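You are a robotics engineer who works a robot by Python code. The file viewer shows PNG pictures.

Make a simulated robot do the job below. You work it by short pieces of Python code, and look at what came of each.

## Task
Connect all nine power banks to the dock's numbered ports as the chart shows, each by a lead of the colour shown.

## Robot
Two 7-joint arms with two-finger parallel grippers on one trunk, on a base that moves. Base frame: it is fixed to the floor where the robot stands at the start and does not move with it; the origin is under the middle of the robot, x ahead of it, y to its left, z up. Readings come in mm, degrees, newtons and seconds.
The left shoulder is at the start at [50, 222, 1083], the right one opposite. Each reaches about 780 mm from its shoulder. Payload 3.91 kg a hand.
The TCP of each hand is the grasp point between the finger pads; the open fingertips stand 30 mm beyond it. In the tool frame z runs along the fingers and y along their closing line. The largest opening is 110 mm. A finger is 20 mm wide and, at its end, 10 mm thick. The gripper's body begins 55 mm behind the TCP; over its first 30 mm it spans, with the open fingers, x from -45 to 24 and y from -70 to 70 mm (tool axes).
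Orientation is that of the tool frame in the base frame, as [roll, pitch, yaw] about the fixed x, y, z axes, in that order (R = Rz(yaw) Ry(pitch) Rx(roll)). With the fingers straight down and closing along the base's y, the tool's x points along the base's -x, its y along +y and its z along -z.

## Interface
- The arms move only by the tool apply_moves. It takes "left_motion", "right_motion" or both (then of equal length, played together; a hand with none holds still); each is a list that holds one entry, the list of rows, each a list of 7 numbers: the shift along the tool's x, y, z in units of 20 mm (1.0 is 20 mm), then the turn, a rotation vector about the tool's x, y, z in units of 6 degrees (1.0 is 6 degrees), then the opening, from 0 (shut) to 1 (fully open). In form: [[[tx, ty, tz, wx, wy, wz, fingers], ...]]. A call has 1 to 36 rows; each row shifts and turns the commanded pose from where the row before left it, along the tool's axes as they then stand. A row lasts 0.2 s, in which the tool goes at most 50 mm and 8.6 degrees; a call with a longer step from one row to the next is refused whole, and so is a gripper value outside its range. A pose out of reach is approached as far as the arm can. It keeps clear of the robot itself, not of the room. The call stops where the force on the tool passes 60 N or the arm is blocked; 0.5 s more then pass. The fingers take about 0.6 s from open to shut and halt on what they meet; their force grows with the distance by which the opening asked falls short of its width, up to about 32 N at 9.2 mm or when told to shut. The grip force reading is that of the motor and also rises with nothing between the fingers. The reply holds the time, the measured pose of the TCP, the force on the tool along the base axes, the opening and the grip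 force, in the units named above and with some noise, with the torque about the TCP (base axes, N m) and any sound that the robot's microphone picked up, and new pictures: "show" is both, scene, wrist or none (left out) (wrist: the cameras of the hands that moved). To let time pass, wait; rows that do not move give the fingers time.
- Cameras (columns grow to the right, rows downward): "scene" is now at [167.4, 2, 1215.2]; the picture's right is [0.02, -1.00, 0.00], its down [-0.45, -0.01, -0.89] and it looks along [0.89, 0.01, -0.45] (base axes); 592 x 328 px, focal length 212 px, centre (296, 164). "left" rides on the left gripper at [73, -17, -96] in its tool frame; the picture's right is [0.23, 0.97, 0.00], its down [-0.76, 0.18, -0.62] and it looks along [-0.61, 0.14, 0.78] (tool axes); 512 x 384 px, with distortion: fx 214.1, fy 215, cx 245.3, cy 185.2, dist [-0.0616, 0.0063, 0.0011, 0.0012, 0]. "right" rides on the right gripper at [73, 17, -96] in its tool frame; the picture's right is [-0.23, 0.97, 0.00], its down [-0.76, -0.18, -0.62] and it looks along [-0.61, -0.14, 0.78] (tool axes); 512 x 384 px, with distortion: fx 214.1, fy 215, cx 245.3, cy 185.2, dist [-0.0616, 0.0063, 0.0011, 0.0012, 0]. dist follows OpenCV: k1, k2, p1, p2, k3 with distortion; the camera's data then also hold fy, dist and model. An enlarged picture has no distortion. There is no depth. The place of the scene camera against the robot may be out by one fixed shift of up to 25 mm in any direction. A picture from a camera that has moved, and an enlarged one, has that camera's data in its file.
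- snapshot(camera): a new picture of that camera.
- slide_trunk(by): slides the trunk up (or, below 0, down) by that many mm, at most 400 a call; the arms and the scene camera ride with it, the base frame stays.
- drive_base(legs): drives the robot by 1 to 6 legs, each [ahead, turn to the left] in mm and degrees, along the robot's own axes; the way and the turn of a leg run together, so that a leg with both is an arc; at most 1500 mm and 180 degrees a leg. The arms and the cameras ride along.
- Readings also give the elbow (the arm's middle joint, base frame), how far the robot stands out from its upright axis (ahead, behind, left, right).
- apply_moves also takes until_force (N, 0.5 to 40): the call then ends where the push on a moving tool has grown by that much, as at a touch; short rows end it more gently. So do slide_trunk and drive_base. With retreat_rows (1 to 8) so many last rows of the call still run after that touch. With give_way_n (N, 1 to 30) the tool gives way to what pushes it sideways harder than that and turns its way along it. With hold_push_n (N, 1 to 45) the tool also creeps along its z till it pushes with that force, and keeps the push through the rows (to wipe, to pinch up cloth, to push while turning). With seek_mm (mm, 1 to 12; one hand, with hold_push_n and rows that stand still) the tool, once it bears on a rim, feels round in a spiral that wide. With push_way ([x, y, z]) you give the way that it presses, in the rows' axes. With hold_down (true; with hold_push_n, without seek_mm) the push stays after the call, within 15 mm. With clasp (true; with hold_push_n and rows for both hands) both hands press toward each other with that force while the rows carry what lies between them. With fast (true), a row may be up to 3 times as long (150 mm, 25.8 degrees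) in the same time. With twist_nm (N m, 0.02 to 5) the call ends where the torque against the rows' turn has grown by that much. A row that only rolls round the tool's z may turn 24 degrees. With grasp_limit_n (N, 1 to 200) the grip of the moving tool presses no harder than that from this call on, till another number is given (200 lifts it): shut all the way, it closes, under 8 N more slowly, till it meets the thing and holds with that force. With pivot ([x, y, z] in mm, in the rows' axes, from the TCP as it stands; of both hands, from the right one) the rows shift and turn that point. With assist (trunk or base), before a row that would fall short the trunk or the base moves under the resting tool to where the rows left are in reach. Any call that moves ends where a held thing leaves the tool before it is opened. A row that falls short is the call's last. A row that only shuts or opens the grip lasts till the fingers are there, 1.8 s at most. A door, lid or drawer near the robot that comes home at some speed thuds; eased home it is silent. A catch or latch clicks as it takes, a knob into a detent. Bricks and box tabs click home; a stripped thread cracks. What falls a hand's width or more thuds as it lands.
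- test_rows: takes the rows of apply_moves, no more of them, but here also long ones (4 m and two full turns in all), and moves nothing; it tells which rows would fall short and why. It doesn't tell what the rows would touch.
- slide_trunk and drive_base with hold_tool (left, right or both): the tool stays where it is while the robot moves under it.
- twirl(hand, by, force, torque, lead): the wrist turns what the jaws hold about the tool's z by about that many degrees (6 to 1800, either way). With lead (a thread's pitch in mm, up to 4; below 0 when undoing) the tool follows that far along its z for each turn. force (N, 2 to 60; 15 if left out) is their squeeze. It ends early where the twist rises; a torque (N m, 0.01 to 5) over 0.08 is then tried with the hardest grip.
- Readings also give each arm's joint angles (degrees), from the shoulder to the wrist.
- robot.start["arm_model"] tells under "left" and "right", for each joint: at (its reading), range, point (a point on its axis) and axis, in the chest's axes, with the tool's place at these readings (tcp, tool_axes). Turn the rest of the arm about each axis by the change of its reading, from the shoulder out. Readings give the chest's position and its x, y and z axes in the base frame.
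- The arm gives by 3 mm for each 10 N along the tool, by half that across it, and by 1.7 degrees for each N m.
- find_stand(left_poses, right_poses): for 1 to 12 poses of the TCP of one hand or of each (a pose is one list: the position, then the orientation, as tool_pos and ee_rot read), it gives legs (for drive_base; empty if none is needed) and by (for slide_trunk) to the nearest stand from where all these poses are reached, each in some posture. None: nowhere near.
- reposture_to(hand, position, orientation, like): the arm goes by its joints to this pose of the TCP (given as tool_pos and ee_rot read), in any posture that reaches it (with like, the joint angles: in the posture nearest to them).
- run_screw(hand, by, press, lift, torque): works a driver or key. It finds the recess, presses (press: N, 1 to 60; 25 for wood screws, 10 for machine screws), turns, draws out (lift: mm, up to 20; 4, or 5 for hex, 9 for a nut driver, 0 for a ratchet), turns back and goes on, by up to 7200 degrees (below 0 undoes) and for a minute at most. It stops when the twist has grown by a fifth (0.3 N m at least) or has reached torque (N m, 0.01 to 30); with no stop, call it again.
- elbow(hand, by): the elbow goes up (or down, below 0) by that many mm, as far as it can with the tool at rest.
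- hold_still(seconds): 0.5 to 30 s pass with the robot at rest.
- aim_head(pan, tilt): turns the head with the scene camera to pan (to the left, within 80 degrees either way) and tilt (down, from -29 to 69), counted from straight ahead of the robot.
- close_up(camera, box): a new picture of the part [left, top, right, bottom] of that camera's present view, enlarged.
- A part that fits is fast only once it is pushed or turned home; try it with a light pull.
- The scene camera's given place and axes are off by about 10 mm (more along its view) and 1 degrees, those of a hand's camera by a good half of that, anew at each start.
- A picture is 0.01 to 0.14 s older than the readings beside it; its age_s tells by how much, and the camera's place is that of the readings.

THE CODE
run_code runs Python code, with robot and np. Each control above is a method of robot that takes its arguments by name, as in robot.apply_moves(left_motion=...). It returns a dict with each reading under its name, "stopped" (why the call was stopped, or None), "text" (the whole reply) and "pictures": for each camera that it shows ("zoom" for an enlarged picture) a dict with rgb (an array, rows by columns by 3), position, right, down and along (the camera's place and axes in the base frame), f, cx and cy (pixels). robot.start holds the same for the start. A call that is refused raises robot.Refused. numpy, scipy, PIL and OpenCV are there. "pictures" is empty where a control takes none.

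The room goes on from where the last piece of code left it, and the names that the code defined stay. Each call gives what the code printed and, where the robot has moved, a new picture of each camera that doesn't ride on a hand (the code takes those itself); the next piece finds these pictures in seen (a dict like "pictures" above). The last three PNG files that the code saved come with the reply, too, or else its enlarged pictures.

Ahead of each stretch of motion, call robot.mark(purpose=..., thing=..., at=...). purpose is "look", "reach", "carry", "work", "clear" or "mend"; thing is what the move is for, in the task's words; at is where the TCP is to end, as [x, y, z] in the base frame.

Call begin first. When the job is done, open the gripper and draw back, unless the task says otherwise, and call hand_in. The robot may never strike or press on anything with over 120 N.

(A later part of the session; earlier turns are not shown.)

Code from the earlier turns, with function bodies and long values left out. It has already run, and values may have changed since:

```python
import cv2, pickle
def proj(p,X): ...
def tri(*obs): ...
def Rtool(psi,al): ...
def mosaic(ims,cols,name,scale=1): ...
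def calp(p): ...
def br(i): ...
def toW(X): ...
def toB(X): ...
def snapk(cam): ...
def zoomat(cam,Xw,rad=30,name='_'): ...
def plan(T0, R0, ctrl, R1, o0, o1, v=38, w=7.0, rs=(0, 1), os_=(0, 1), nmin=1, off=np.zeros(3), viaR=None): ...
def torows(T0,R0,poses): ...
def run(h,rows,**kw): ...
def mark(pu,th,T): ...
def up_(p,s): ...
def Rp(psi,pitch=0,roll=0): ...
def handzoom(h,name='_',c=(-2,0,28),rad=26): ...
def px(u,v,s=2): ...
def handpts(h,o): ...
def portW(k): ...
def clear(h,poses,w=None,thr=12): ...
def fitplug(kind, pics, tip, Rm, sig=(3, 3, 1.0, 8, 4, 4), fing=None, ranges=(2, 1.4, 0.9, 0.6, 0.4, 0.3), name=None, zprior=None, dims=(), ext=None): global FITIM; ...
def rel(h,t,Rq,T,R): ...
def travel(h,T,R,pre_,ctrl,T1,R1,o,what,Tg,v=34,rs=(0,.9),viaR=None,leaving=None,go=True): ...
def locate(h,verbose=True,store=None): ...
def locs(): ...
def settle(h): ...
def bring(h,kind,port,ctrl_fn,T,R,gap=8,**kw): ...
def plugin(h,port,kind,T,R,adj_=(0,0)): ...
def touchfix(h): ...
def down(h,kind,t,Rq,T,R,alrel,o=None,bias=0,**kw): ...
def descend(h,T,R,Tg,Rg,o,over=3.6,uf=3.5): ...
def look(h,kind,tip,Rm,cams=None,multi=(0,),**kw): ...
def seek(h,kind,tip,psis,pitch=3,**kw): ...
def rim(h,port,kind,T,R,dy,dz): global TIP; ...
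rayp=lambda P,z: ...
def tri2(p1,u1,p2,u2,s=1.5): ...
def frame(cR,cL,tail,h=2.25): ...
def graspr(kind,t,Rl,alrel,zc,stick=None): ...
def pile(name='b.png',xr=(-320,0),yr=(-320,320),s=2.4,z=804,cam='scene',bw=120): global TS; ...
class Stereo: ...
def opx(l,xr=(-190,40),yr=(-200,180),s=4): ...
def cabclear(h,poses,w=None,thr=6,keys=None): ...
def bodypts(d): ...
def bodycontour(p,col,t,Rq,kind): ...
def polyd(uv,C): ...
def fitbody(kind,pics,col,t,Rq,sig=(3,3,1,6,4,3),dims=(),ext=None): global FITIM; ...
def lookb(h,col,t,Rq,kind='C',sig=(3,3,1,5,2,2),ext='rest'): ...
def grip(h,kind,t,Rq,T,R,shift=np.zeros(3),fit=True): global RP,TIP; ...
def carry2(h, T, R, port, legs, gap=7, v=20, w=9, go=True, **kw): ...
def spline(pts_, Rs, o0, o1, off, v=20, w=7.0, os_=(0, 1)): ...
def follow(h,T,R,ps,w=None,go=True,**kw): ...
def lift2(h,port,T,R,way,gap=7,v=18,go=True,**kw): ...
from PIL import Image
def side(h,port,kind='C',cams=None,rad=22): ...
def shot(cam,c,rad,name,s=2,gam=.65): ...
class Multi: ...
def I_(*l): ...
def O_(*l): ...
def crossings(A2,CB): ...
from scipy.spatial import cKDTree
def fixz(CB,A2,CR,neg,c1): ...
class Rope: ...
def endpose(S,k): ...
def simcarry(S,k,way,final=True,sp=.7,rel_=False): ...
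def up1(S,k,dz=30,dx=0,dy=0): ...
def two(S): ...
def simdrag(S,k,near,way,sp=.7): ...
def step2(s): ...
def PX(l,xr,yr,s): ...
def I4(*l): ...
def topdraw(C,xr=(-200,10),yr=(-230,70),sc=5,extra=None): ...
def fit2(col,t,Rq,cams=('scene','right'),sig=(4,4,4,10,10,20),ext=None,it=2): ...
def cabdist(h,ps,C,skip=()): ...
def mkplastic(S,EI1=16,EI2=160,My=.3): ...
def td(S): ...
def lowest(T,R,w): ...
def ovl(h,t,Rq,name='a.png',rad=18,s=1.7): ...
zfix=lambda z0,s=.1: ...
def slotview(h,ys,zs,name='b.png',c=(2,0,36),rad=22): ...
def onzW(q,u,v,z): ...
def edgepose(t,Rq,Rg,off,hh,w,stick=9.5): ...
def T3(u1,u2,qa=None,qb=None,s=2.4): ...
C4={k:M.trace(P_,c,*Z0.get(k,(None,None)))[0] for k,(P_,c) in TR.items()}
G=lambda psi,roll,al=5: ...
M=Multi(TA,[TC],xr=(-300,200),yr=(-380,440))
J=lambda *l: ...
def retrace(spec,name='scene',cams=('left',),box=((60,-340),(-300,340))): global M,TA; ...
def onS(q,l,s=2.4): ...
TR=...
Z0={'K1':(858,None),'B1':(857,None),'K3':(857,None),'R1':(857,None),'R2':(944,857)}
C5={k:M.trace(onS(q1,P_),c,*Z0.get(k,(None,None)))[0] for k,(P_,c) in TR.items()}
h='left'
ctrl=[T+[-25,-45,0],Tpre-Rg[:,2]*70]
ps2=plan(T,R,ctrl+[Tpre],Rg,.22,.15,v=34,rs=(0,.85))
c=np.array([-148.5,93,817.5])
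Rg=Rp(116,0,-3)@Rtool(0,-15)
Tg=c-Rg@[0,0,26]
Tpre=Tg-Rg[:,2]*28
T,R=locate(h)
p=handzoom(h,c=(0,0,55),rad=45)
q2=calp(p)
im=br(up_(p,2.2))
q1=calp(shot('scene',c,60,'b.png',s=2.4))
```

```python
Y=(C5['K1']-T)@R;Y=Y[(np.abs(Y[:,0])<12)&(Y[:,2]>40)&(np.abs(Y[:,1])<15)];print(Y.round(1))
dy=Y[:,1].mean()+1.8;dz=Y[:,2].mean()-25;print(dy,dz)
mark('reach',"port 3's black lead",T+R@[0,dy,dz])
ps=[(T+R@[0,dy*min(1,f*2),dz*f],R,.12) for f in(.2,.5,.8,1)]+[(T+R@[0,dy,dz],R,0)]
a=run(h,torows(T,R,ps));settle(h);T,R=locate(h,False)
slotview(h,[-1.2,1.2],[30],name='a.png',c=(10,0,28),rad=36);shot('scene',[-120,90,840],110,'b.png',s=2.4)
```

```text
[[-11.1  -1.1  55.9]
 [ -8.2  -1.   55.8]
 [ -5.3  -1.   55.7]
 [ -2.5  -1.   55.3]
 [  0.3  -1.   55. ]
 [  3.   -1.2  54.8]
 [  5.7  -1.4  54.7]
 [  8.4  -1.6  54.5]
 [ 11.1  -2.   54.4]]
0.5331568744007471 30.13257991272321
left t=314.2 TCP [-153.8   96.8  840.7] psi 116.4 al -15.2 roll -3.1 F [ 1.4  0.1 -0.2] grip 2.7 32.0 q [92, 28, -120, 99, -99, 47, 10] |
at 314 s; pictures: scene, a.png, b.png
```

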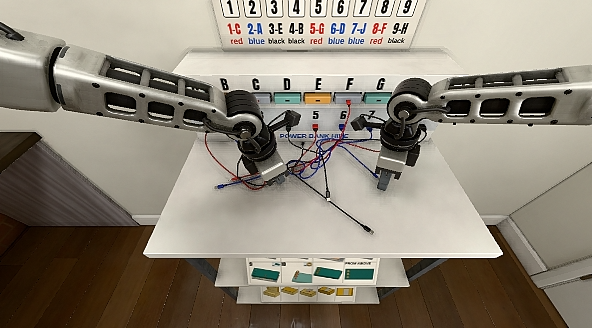

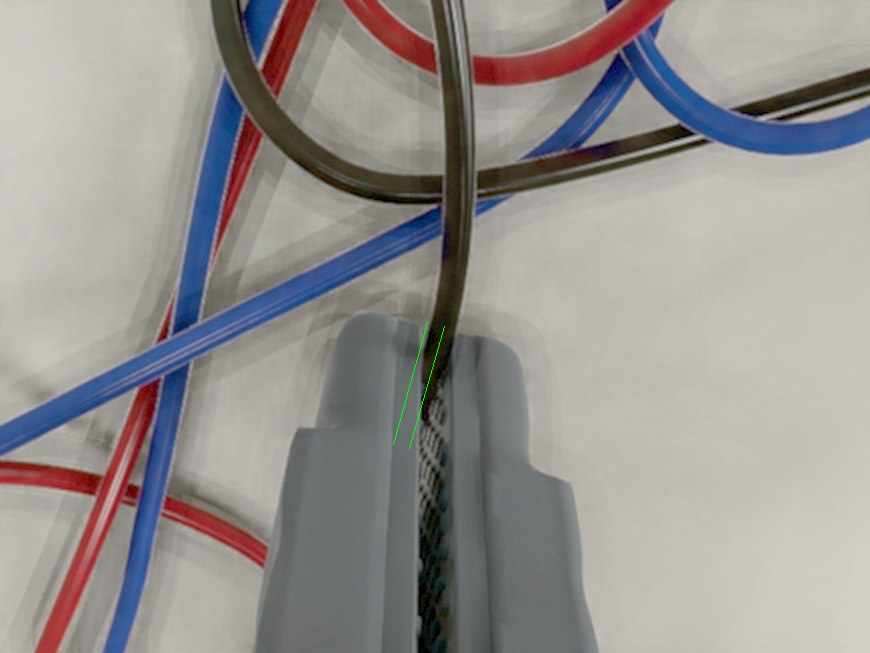

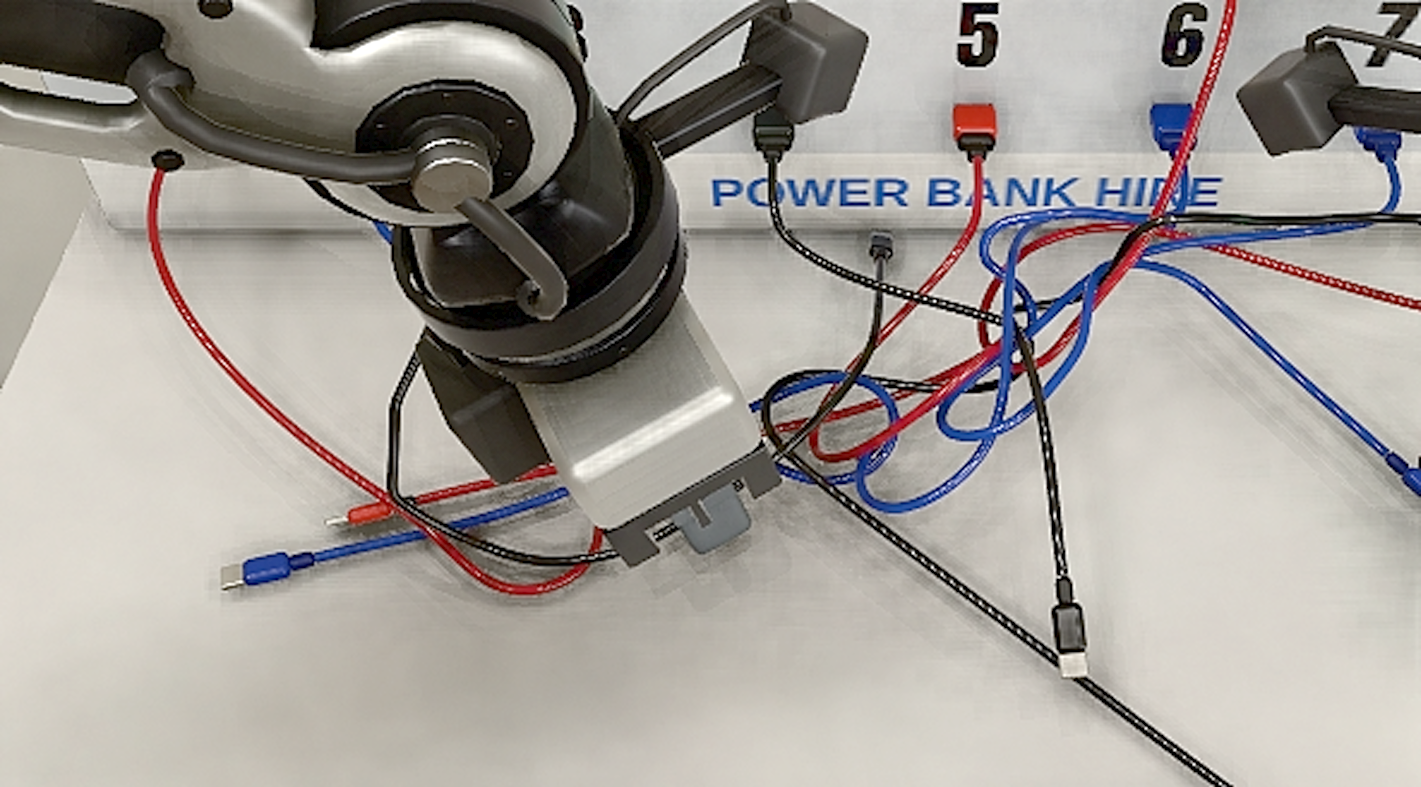

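```python
OFF=np.array([0,0,25.]);c0=T+R@OFF;print(c0)
ps=spline([c0,[-195,93,827],[-232,95,850],[-236,100,900]],[R,R,Rp(112,0,-3)@Rtool(0,-18),Rp(80,0,-3)@Rtool(0,-28)],0,0,OFF,v=16)
mark('carry',"port 3's black lead, small plug out into the open",ps[-1][0])
a=follow(h,T,R,ps,3);locs();T,R=locate(h)
Image.fromarray(br(up_(snapk(h),2))).save('a.png');q1=calp(shot('scene',[-160,20,860],130,'b.png',s=2.4));Image.fromarray(br(up_(snapk('right'),2))).save('c.png')
```

```text
[-149.24   89.86  817.3 ]
clearance {('fing', 'table'): (11.1, 0)} of 11
left t=316.8 TCP [-232.7  115.8  922.8] psi 79.9 al -28.1 roll -2.7 F [-0.4 -0.   0.1] grip 2.7 32.1 q [101, 47, -117, 117, -74, 46, -43] | 
scene corr [-0.02  0.16 -0.12 -0.    0.    0.  ] 5
locate left [] corr [0. 0. 0. 0. 0. 0.] res 0.0 TCP [-232.73  114.61  922.73]
at 317 s; pictures: scene, a.png, b.png, c.png
```

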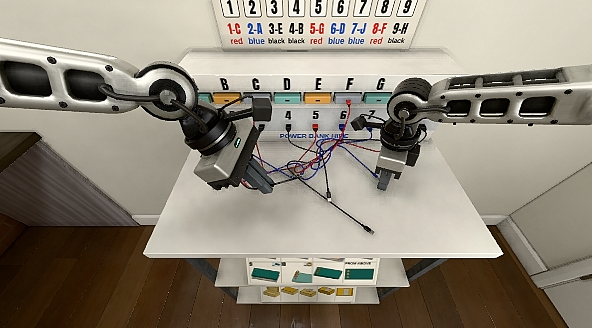

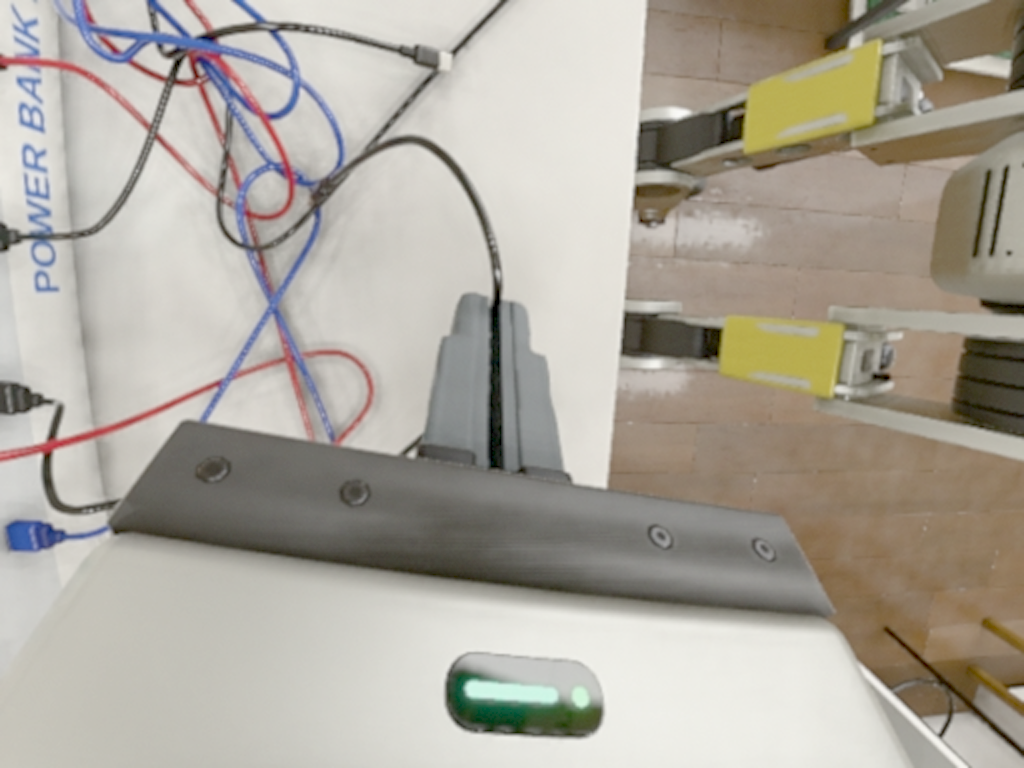

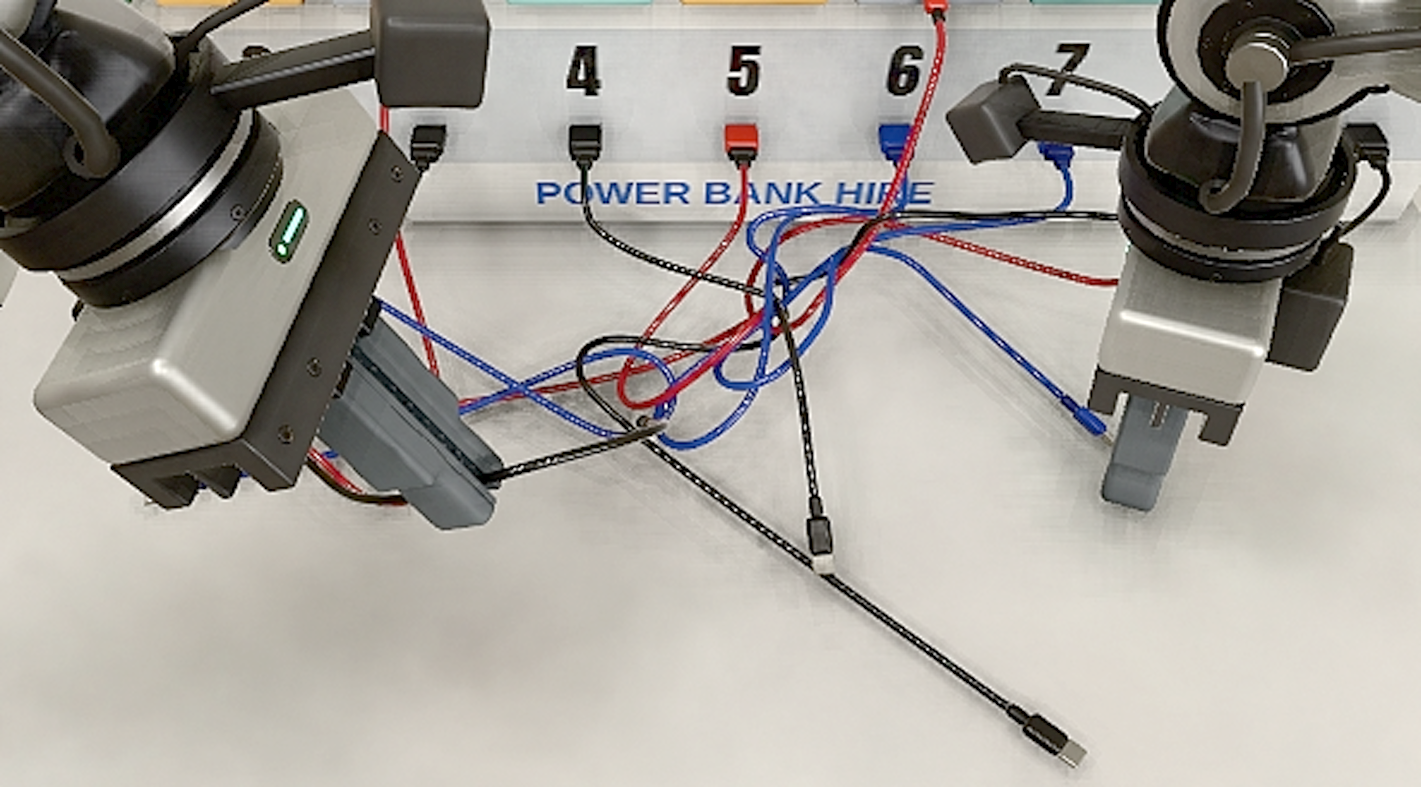

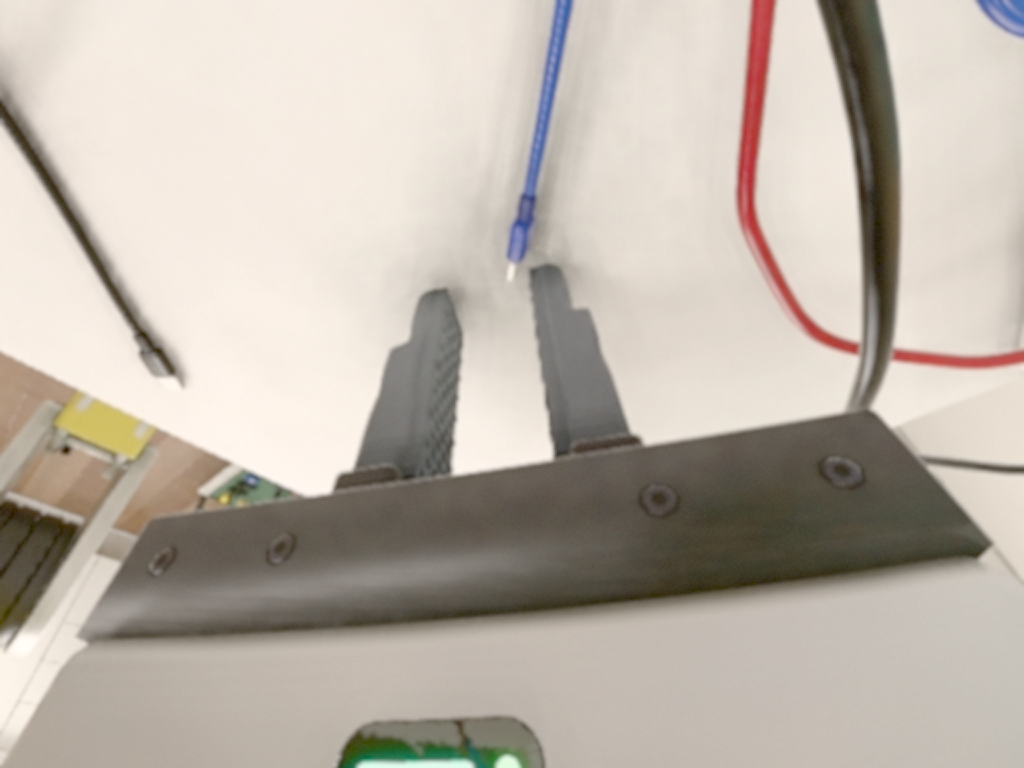

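```python
X,e=T3((643,420),(320,192),q1,calp(snapk('left')),2.4) if False else tri((q1,*px(643,420,2.4)),(calp(snapk('left')),*px(320,192,2)));X=toW(X);print(X,e)
q1=calp(shot('scene',X,22,'a.png',s=2));q2=calp(shot('left',X,26,'b.png',s=2))
```

```text
[-155.59   46.37  838.08] [0.4, 0.4]
at 317 s; pictures: a.png, b.png
```

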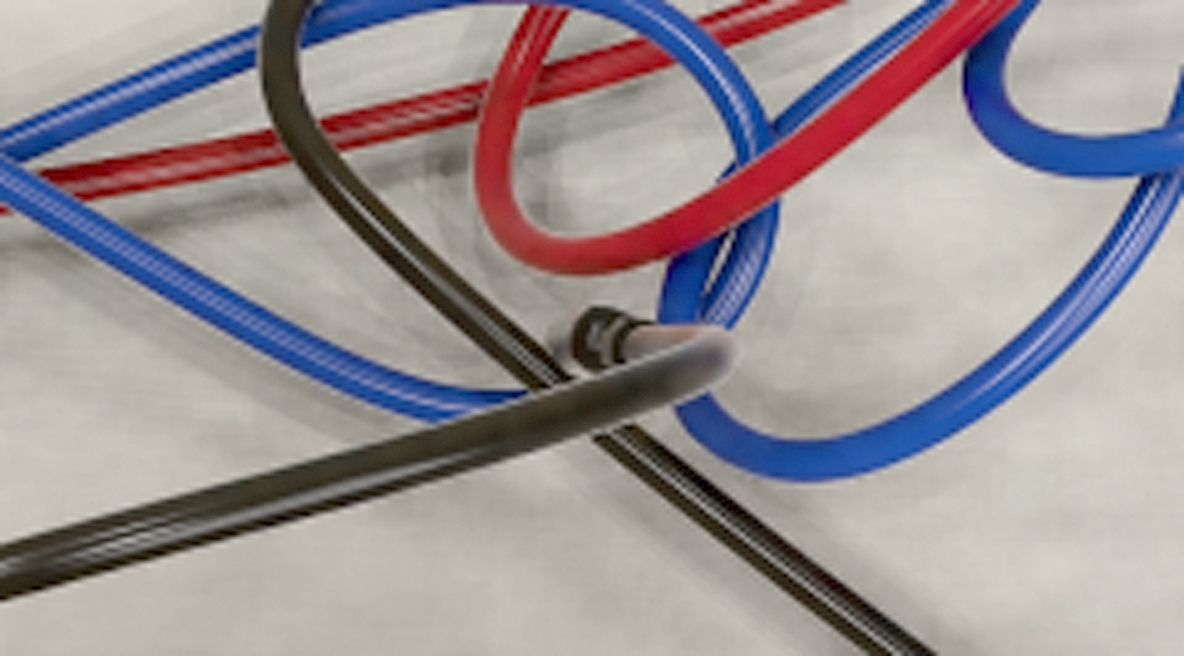

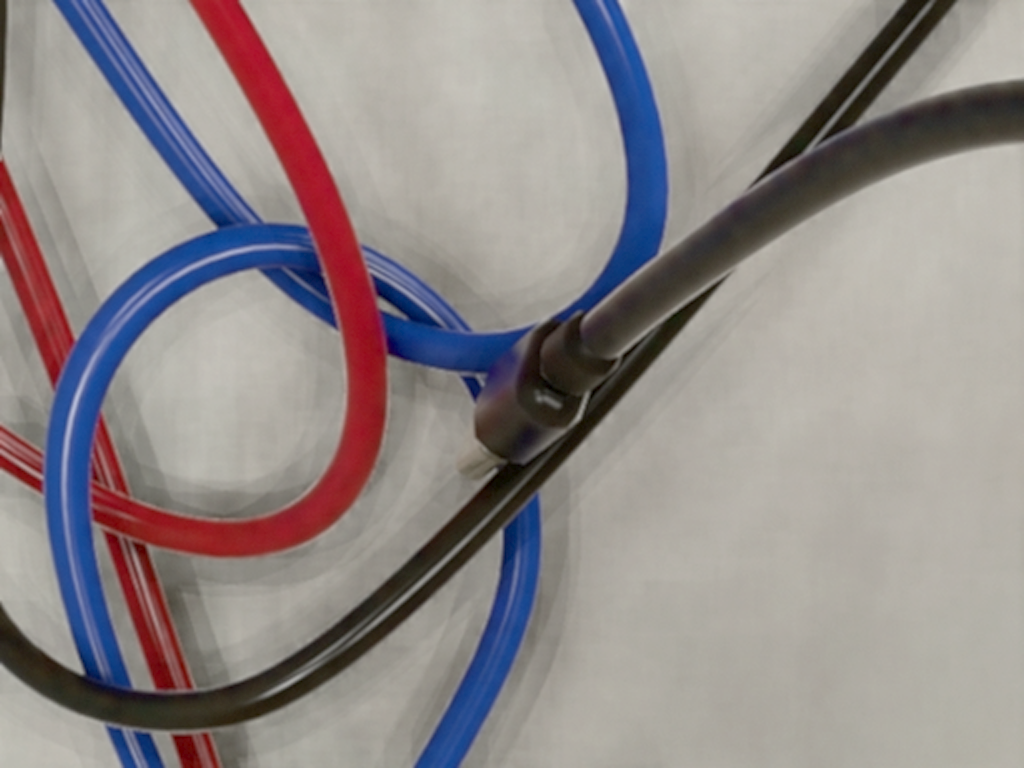

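```python
c0=T+R@OFF
ps=spline([c0,[-238,100,925],[-240,100,945]],[R,Rp(78,0,-12)@Rtool(0,-36),Rp(75,0,-28)@Rtool(0,-48)],0,0,OFF,v=16,w=6)
mark('carry',"port 3's black lead, small plug to the right hand",ps[-1][0])
a=follow(h,T,R,ps,3);locs();T,R=locate(h)
Image.fromarray(br(up_(snapk(h),2))).save('a.png');q1=calp(shot('scene',[-160,20,900],130,'b.png',s=2.4))
```

```text
clearance {} of 5
left t=318.4 TCP [-242.5  119.9  959.1] psi 74.9 al -47.5 roll -28.3 F [-0.1 -0.6  1. ] grip 2.7 32.1 q [88, 65, -107, 125, -66, 29, -81] | 
scene corr [-0.03  0.16 -0.09 -0.    0.    0.01] 6
locate left ['D', 'E', 'G'] corr [ 1.16  1.77 -0.24  0.07 -0.   -0.05] res 0.6 TCP [-242.97  120.04  960.13]
at 320 s; pictures: scene, a.png, b.png
```

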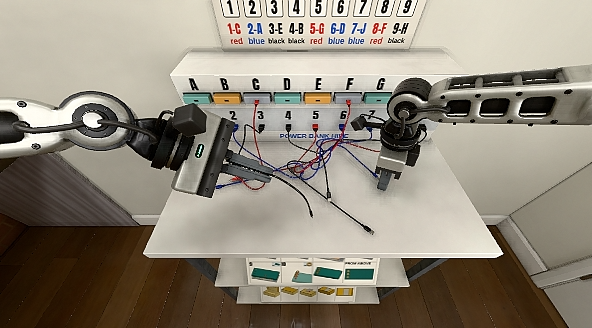

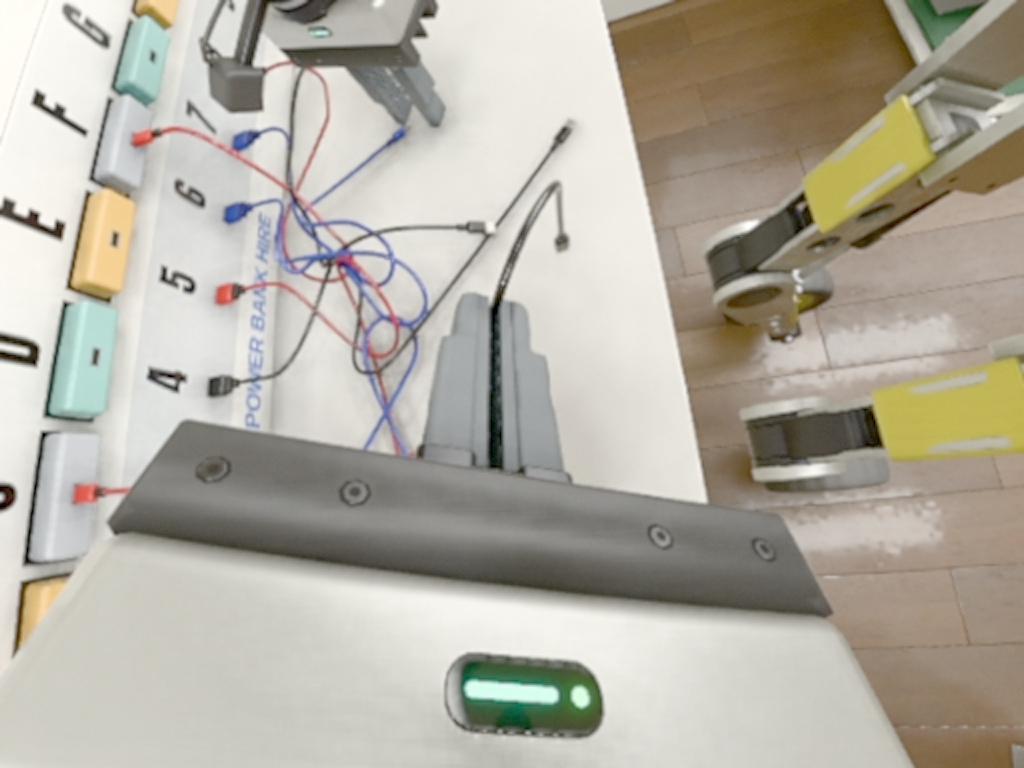

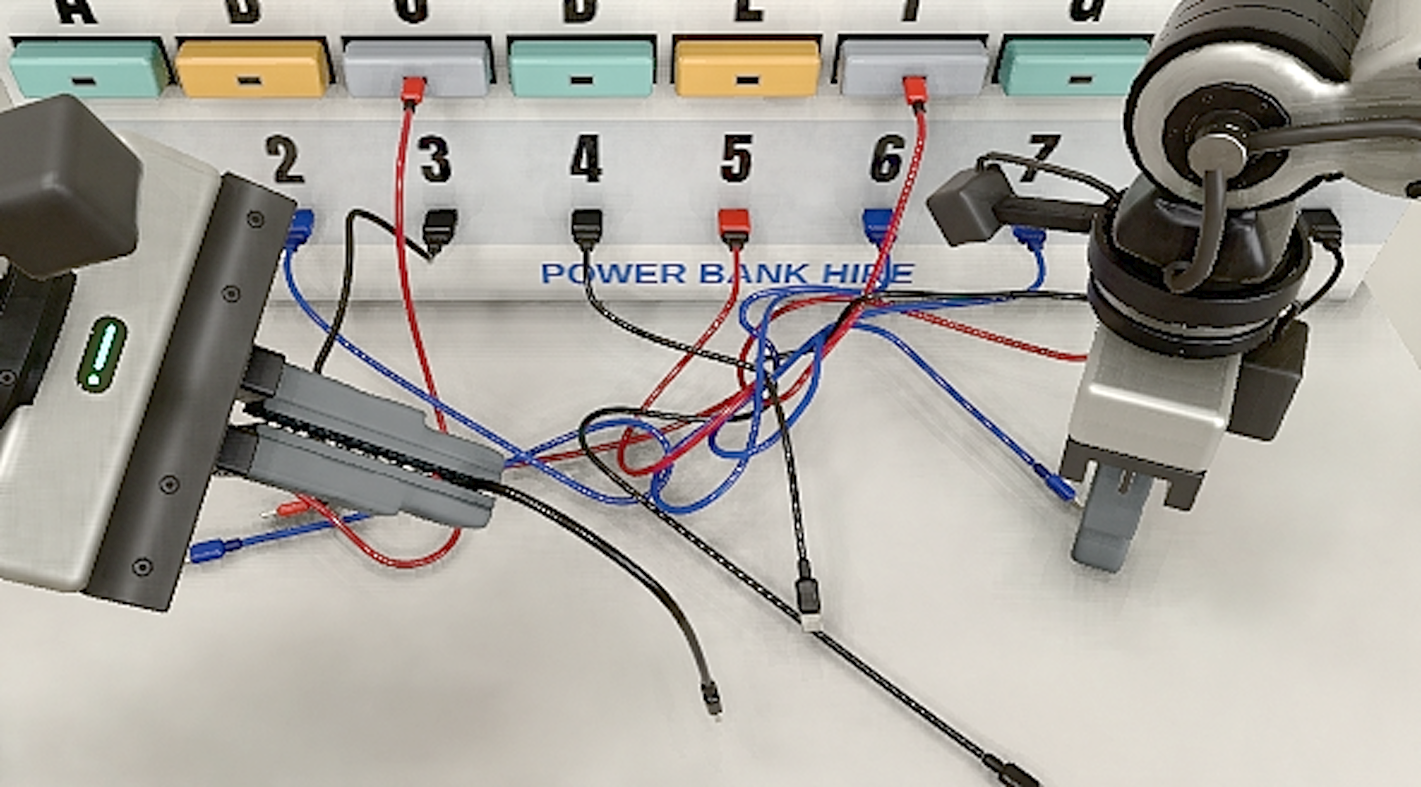

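```python
X,e=tri((q1,*px(711,697,2.4)),(calp(snapk('left')),*px(562,241,2)));X=toW(X);print(X,e)
q1=calp(shot('scene',X,18,'a.png',s=2));q2=calp(shot('left',X,20,'b.png',s=2));Image.fromarray(br(up_(snapk('right'),2))).save('c.png')
```

```text
[-262.31   22.26  855.32] [0.4, 0.4]
at 320 s; pictures: a.png, b.png, c.png
```

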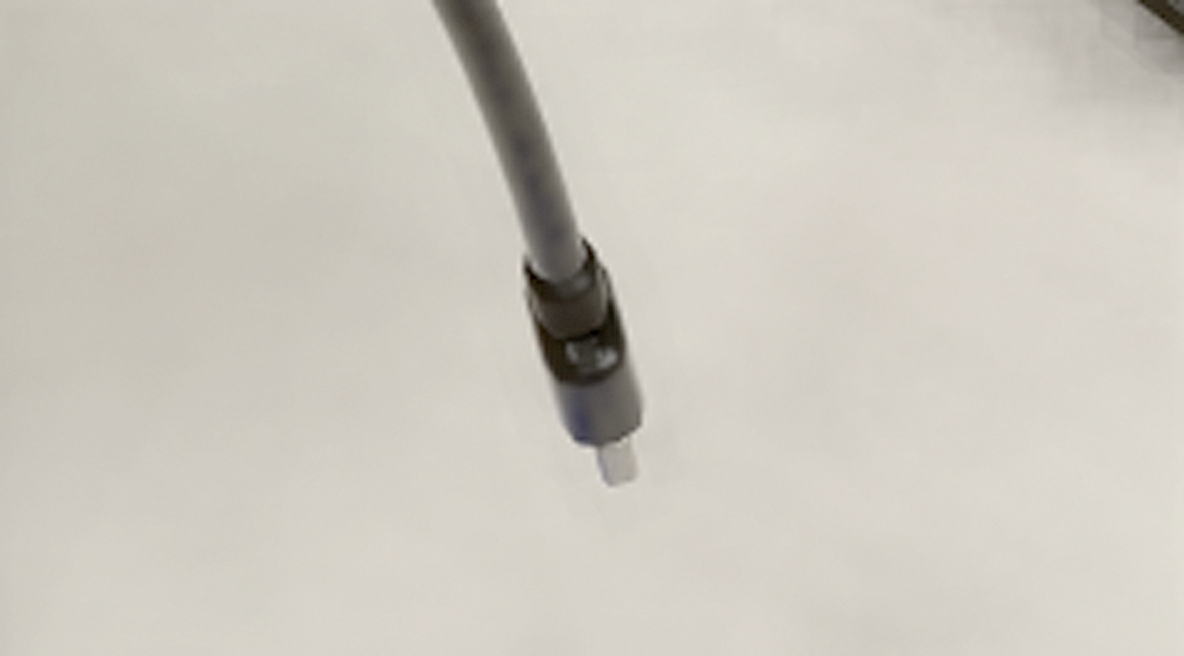

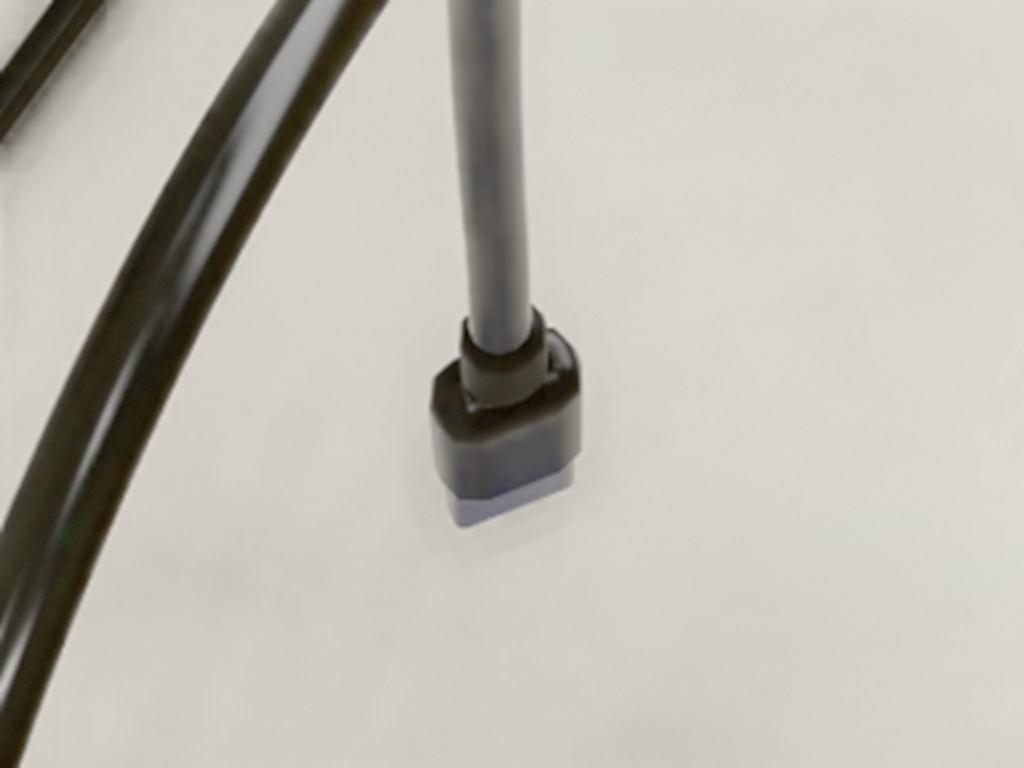

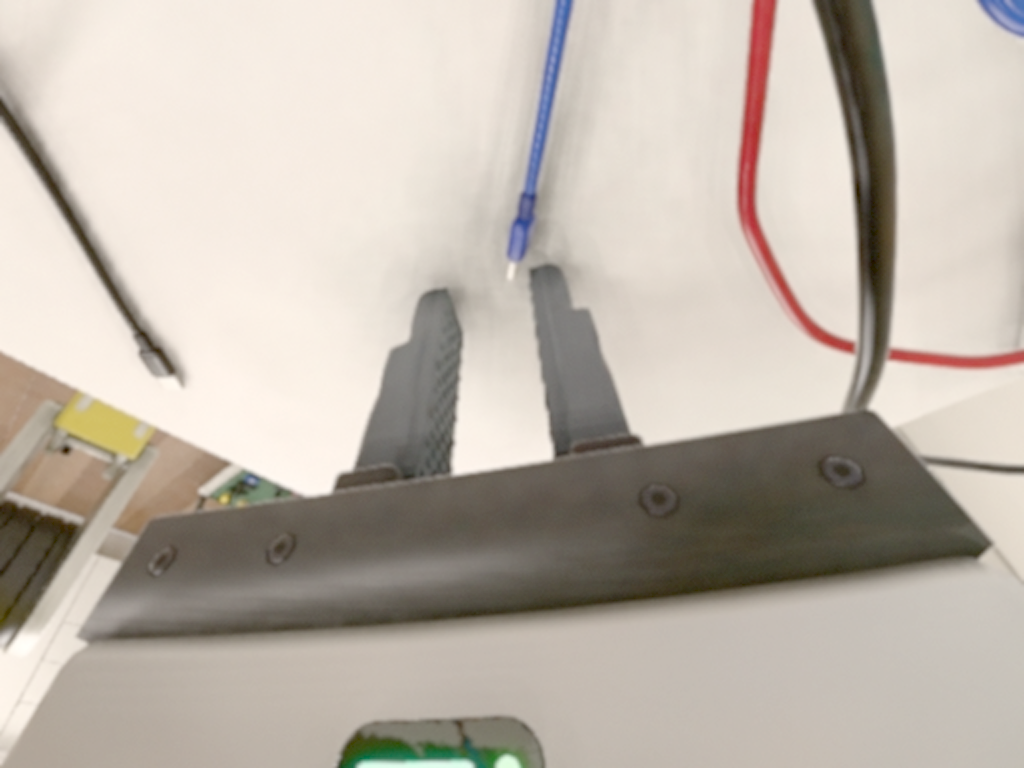

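```python
Xr,e=tri((q1,*px(558,258,2)),(q2,*px(502,332,2)));Xr=toW(Xr);print(Xr,e)
Xt,e=tri((q1,*px(607,432,2)),(q2,*px(511,495,2)));Xt=toW(Xt);print(Xt,e,np.linalg.norm(Xt-Xr))
d=(Xt-Xr)/np.linalg.norm(Xt-Xr);print(d)
def frame(d,yh): y=np.array(yh,float);y-=d*(y@d);y/=np.linalg.norm(y);return np.stack([d,y,np.cross(d,y)],1)
RK=frame(d,[1,.12,0]);tK=Xt
mosaic([ovl('scene',tK,RK,None,s=1.3),ovl('left',tK,RK,None,s=1.3)[:426]],2,'b.png') if False else None
ovl('scene',tK,RK,'b.png',s=2);ovl('left',tK,RK,'c.png',s=2)
```

```text
[-263.32   24.42  866.82] [0.1, 0.1]
[-260.26   19.59  838.32] [0.1, 0.1] 29.0741041353532
[ 0.11 -0.17 -0.98]
at 320 s; pictures: b.png, c.png
```

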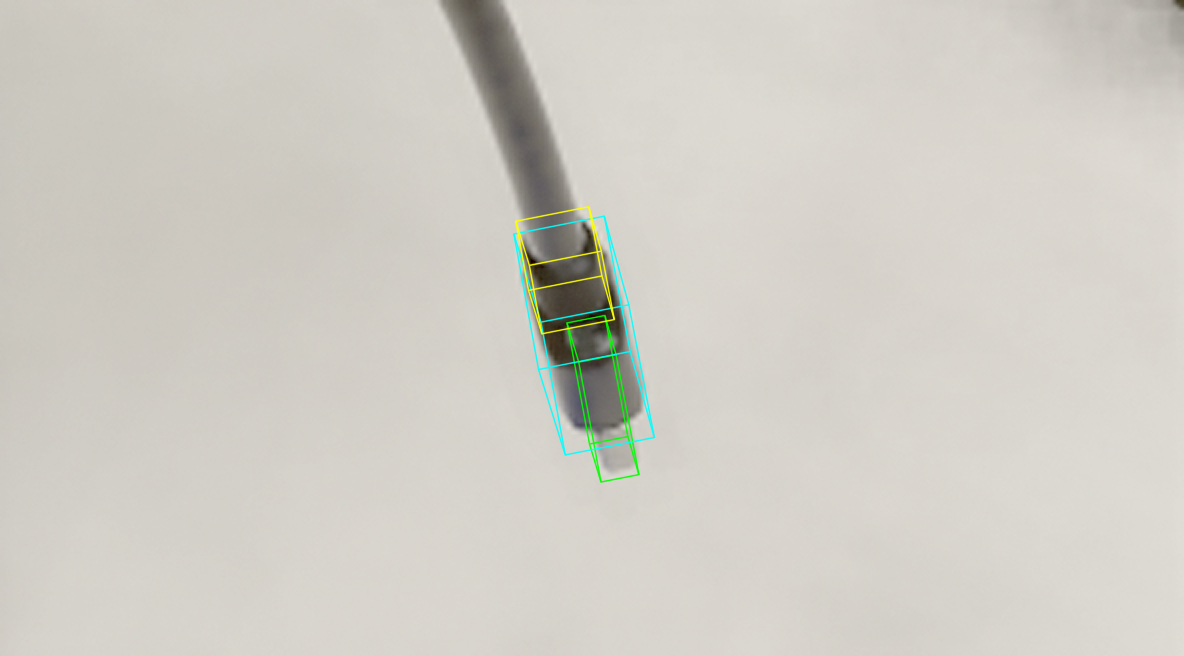

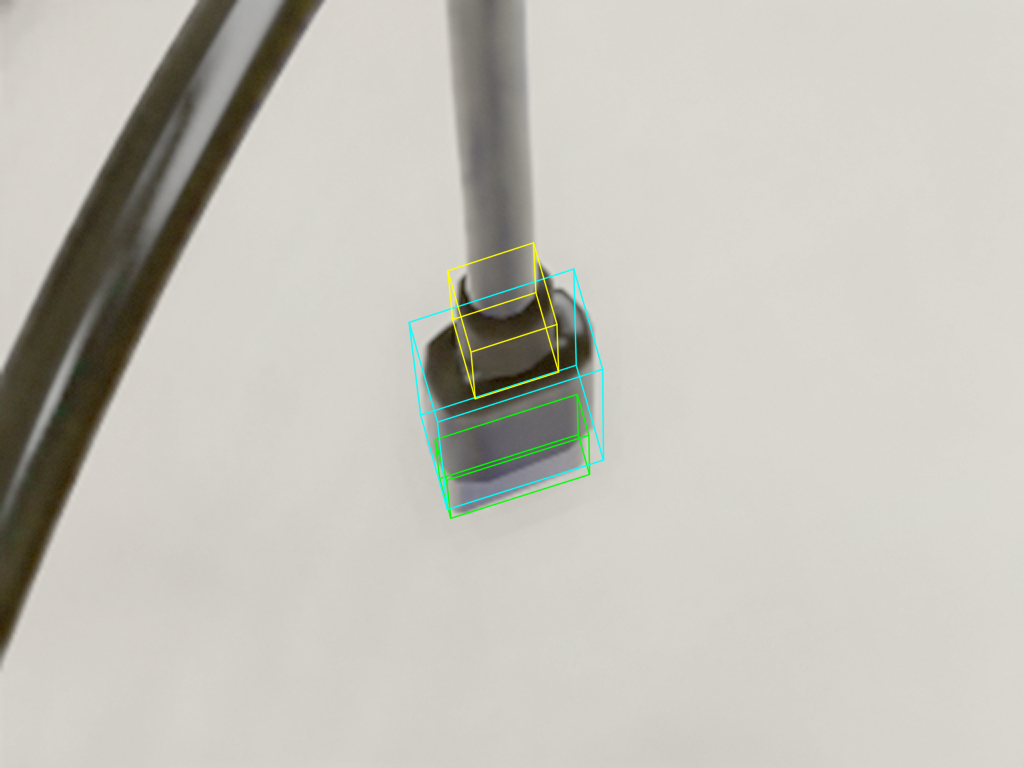

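```python
pics=[zoomat(c,tK+RK@[-10,0,0],20) for c in('scene','left')];tK,RK=fitplug('C',pics,tK,RK,sig=(1.5,1.5,1.5,4,4,6),ranges=(1,.7,.5,.4,.3),name='a.png');print(RK.T)
def hands(psR,TL,RL,oL=.03,thr=40):
    HL={k:v@RL.T+TL for k,v in handpts('left',oL).items()};out={}
    for i,(T_,R_,o) in enumerate(psR):
        for pn,H in handpts('right',o).items():
            tr=cKDTree(H@R_.T+T_)
            for k_,Y in HL.items():
                d=tr.query(Y)[0].min()
                if d<thr and d<out.get((pn,k_),(99,))[0]: out[(pn,k_)]=(round(float(d),1),i)
    print('hands',out)
TL,RL=locate('left',False);h='right';T,R=locate(h,False)
for al in(25,35):
    Tg,Rg=graspr('C',tK,RK,al,-8.5,9);Tpre=Tg-Rg[:,2]*30;print(al,Rg[:,2],Rg.T@(tK-Tg))
    pre_=[(T+[0,0,12],R,.22),(T+[-3,0,32],R,.22)]
    ctrl=[T+[-30,0,110],Tpre-Rg[:,2]*110]
    ps2=plan(pre_[-1][0],R,ctrl+[Tpre],Rg,.22,.2,v=34,rs=(0,.9));clear(h,ps2+[(Tg,Rg,.2)],thr=25);hands(ps2+[(Tg,Rg,.2)],TL,RL)
    tip_=Rg.T@(tK-Tg);Ri=Rtool(0,al);Ti=portW('E')+[6.7,0,0]-Ri@tip_
    print(robot.test_rows(right_motion=[torows(T,R,pre_+ps2+[(Tg,Rg,.2),(Tg+[60,0,70],Rtool(-45,0),0),(Ti,Ri,0)])])['text'][:400])
```

```text
fit C tip [-260.23   19.65  838.95] psi,pitch(down+),roll [-54.68  79.82  24.45] centre z 852.43 good 63/71 {}
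[[ 0.1  -0.14 -0.98]
 [ 0.98  0.19  0.07]
 [ 0.18 -0.97  0.16]]
25 [-0.12  0.82 -0.56] [-18.18   0.    33.76]
clearance {} of 15
hands {}
every row is in reach
35 [-0.09  0.71 -0.7 ] [-15.67  -0.    37.6 ]
clearance {} of 14
hands {}
every row is in reach
at 320 s; pictures: scene, a.png
```

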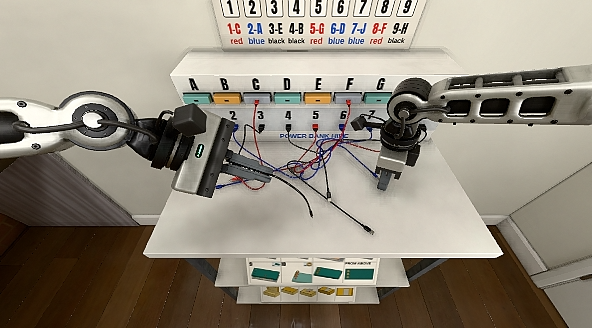

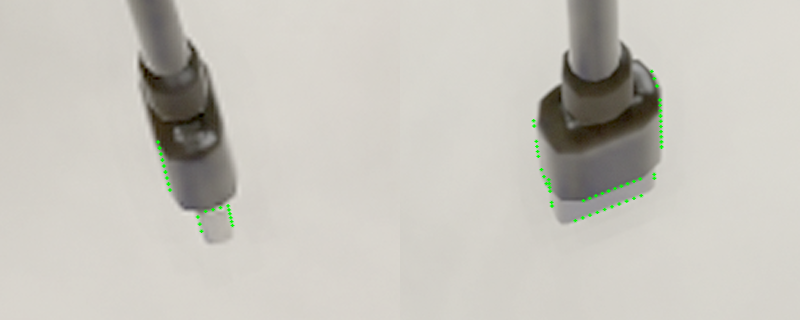

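```python
q1=calp(shot('scene',[-160,20,900],130,'b.png',s=2.4));qL=calp(snapk('left'))
for a_,b_ in(((812,629),(494,228)),((805,565),(460,227)),((797,470),(392,232))): X,e=tri((q1,*px(*a_,2.4)),(qL,*px(*b_,2)));print(toW(X),e)
Tg,Rg=graspr('C',tK,RK,28,-8.0,9);Tpre=Tg-Rg[:,2]*28
ctrl=[T+[-30,0,110],Tpre-Rg[:,2]*110]
ps2=plan(pre_[-1][0],R,ctrl+[Tpre],Rg,.22,.18,v=34,rs=(0,.9))
X1,_=tri((q1,*px(812,629,2.4)),(qL,*px(494,228,2)));X2,_=tri((q1,*px(797,470,2.4)),(qL,*px(392,232,2)))
CK={'K2c':np.linspace(toW(X1),toW(X2),30),'K2':C4['K2'][:70]};cabdist(h,ps2+[(Tg,Rg,.18)],CK)
```

```text
[-212.66  -22.12  818.38] [0.1, 0.1]
[-192.35  -19.59  833.86] [0.1, 0.1]
[-148.29  -20.3   844.98] [2.9, 2.9]
cables {}
at 320 s; pictures: b.png
```

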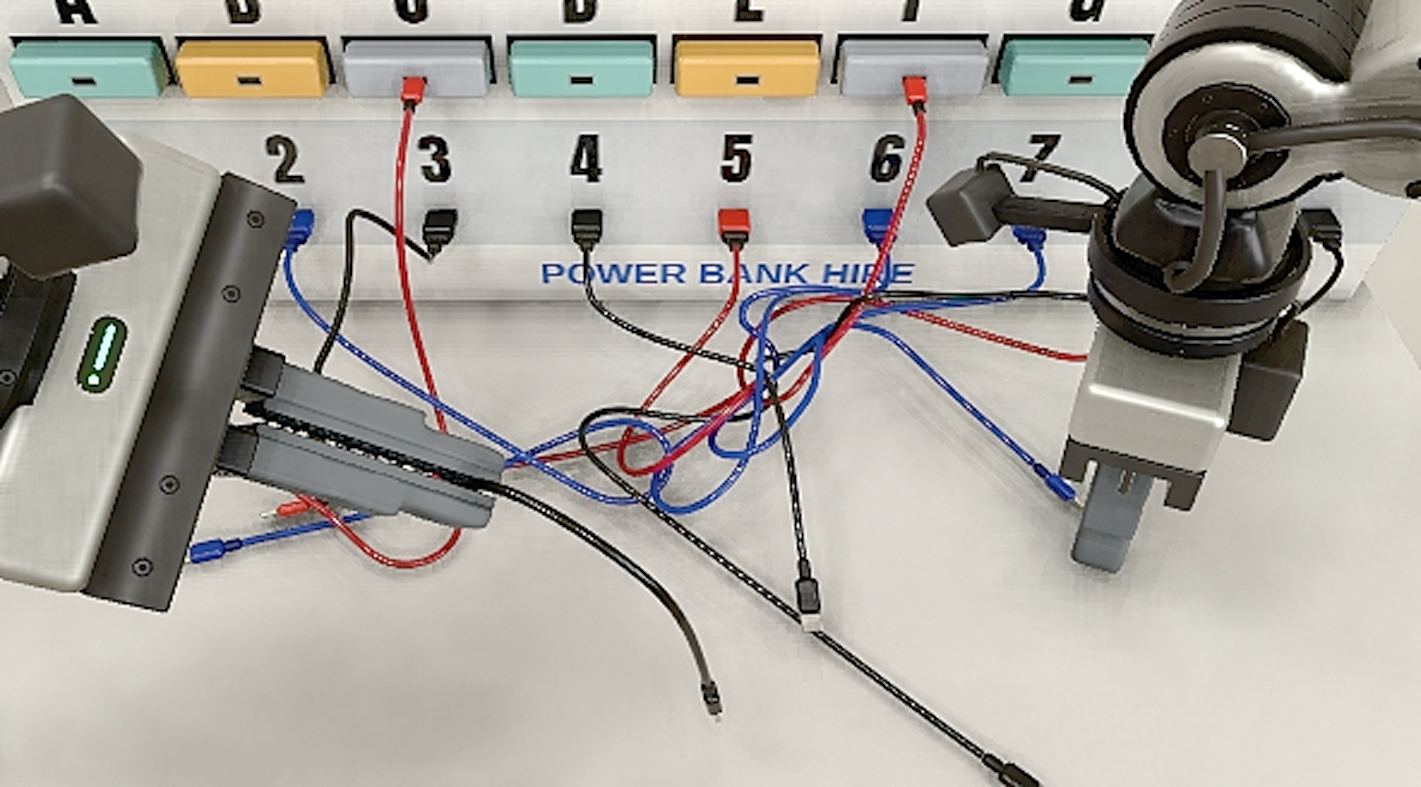

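```python
a=travel(h,T,R,pre_,ctrl,Tpre,Rg,.18,"port 3's black lead, small plug",Tg,rs=(0,.9),leaving="port 7's blue lead");settle(h);locs();T,R=locate(h)
t,Rq=look(h,'C',tK,RK,multi=(0,(1.5,0),(-1.5,0),(0,1.5),(0,-1.5)),sig=(3,3,2,2,2,3));rel(h,t,Rq,T,R);print(R.T@(t-T),R.T@(tK-T))
ovl(h,t,Rq,'b.png',rad=30);shot('left',tK+[0,-15,20],50,'c.png')
```

```text
clearance {} of 14
right t=321.4 TCP [-157.5 -155.7  873.2] psi -114.3 al 2.7 roll -0.5 F [ 0.2  0.5 -0.9] grip 24.5 0.0 q [88, 40, -105, 98, -94, 77, -6] | 
right t=324.4 TCP [-256.5  -20.9  891.2] psi -78.9 al -52.5 roll 4.0 F [-0.4 -0.3 -0.7] grip 21.0 0.0 q [64, 50, -90, 113, -71, 39, -62] | 
scene corr [-0.22  0.15  0.06 -0.    0.01  0.  ] 8
locate right [] corr [0. 0. 0. 0. 0. 0.] res 0.0 TCP [-256.23  -20.19  891.  ]
fit C tip [-257.4    20.97  839.73] psi,pitch(down+),roll [-51.01  77.58  28.87] centre z 853.11 good 24/27 {}
low corner in plug frame [-38.55  -1.71  18.42] front corner [-20.67  -2.12  27.37] low z 880.7 rel [ -1.32 -26.6   -0.93]
[-16.18   3.14  63.66] [-17.08   0.07  63.41]
at 324 s; pictures: scene, a.png, b.png, c.png
```

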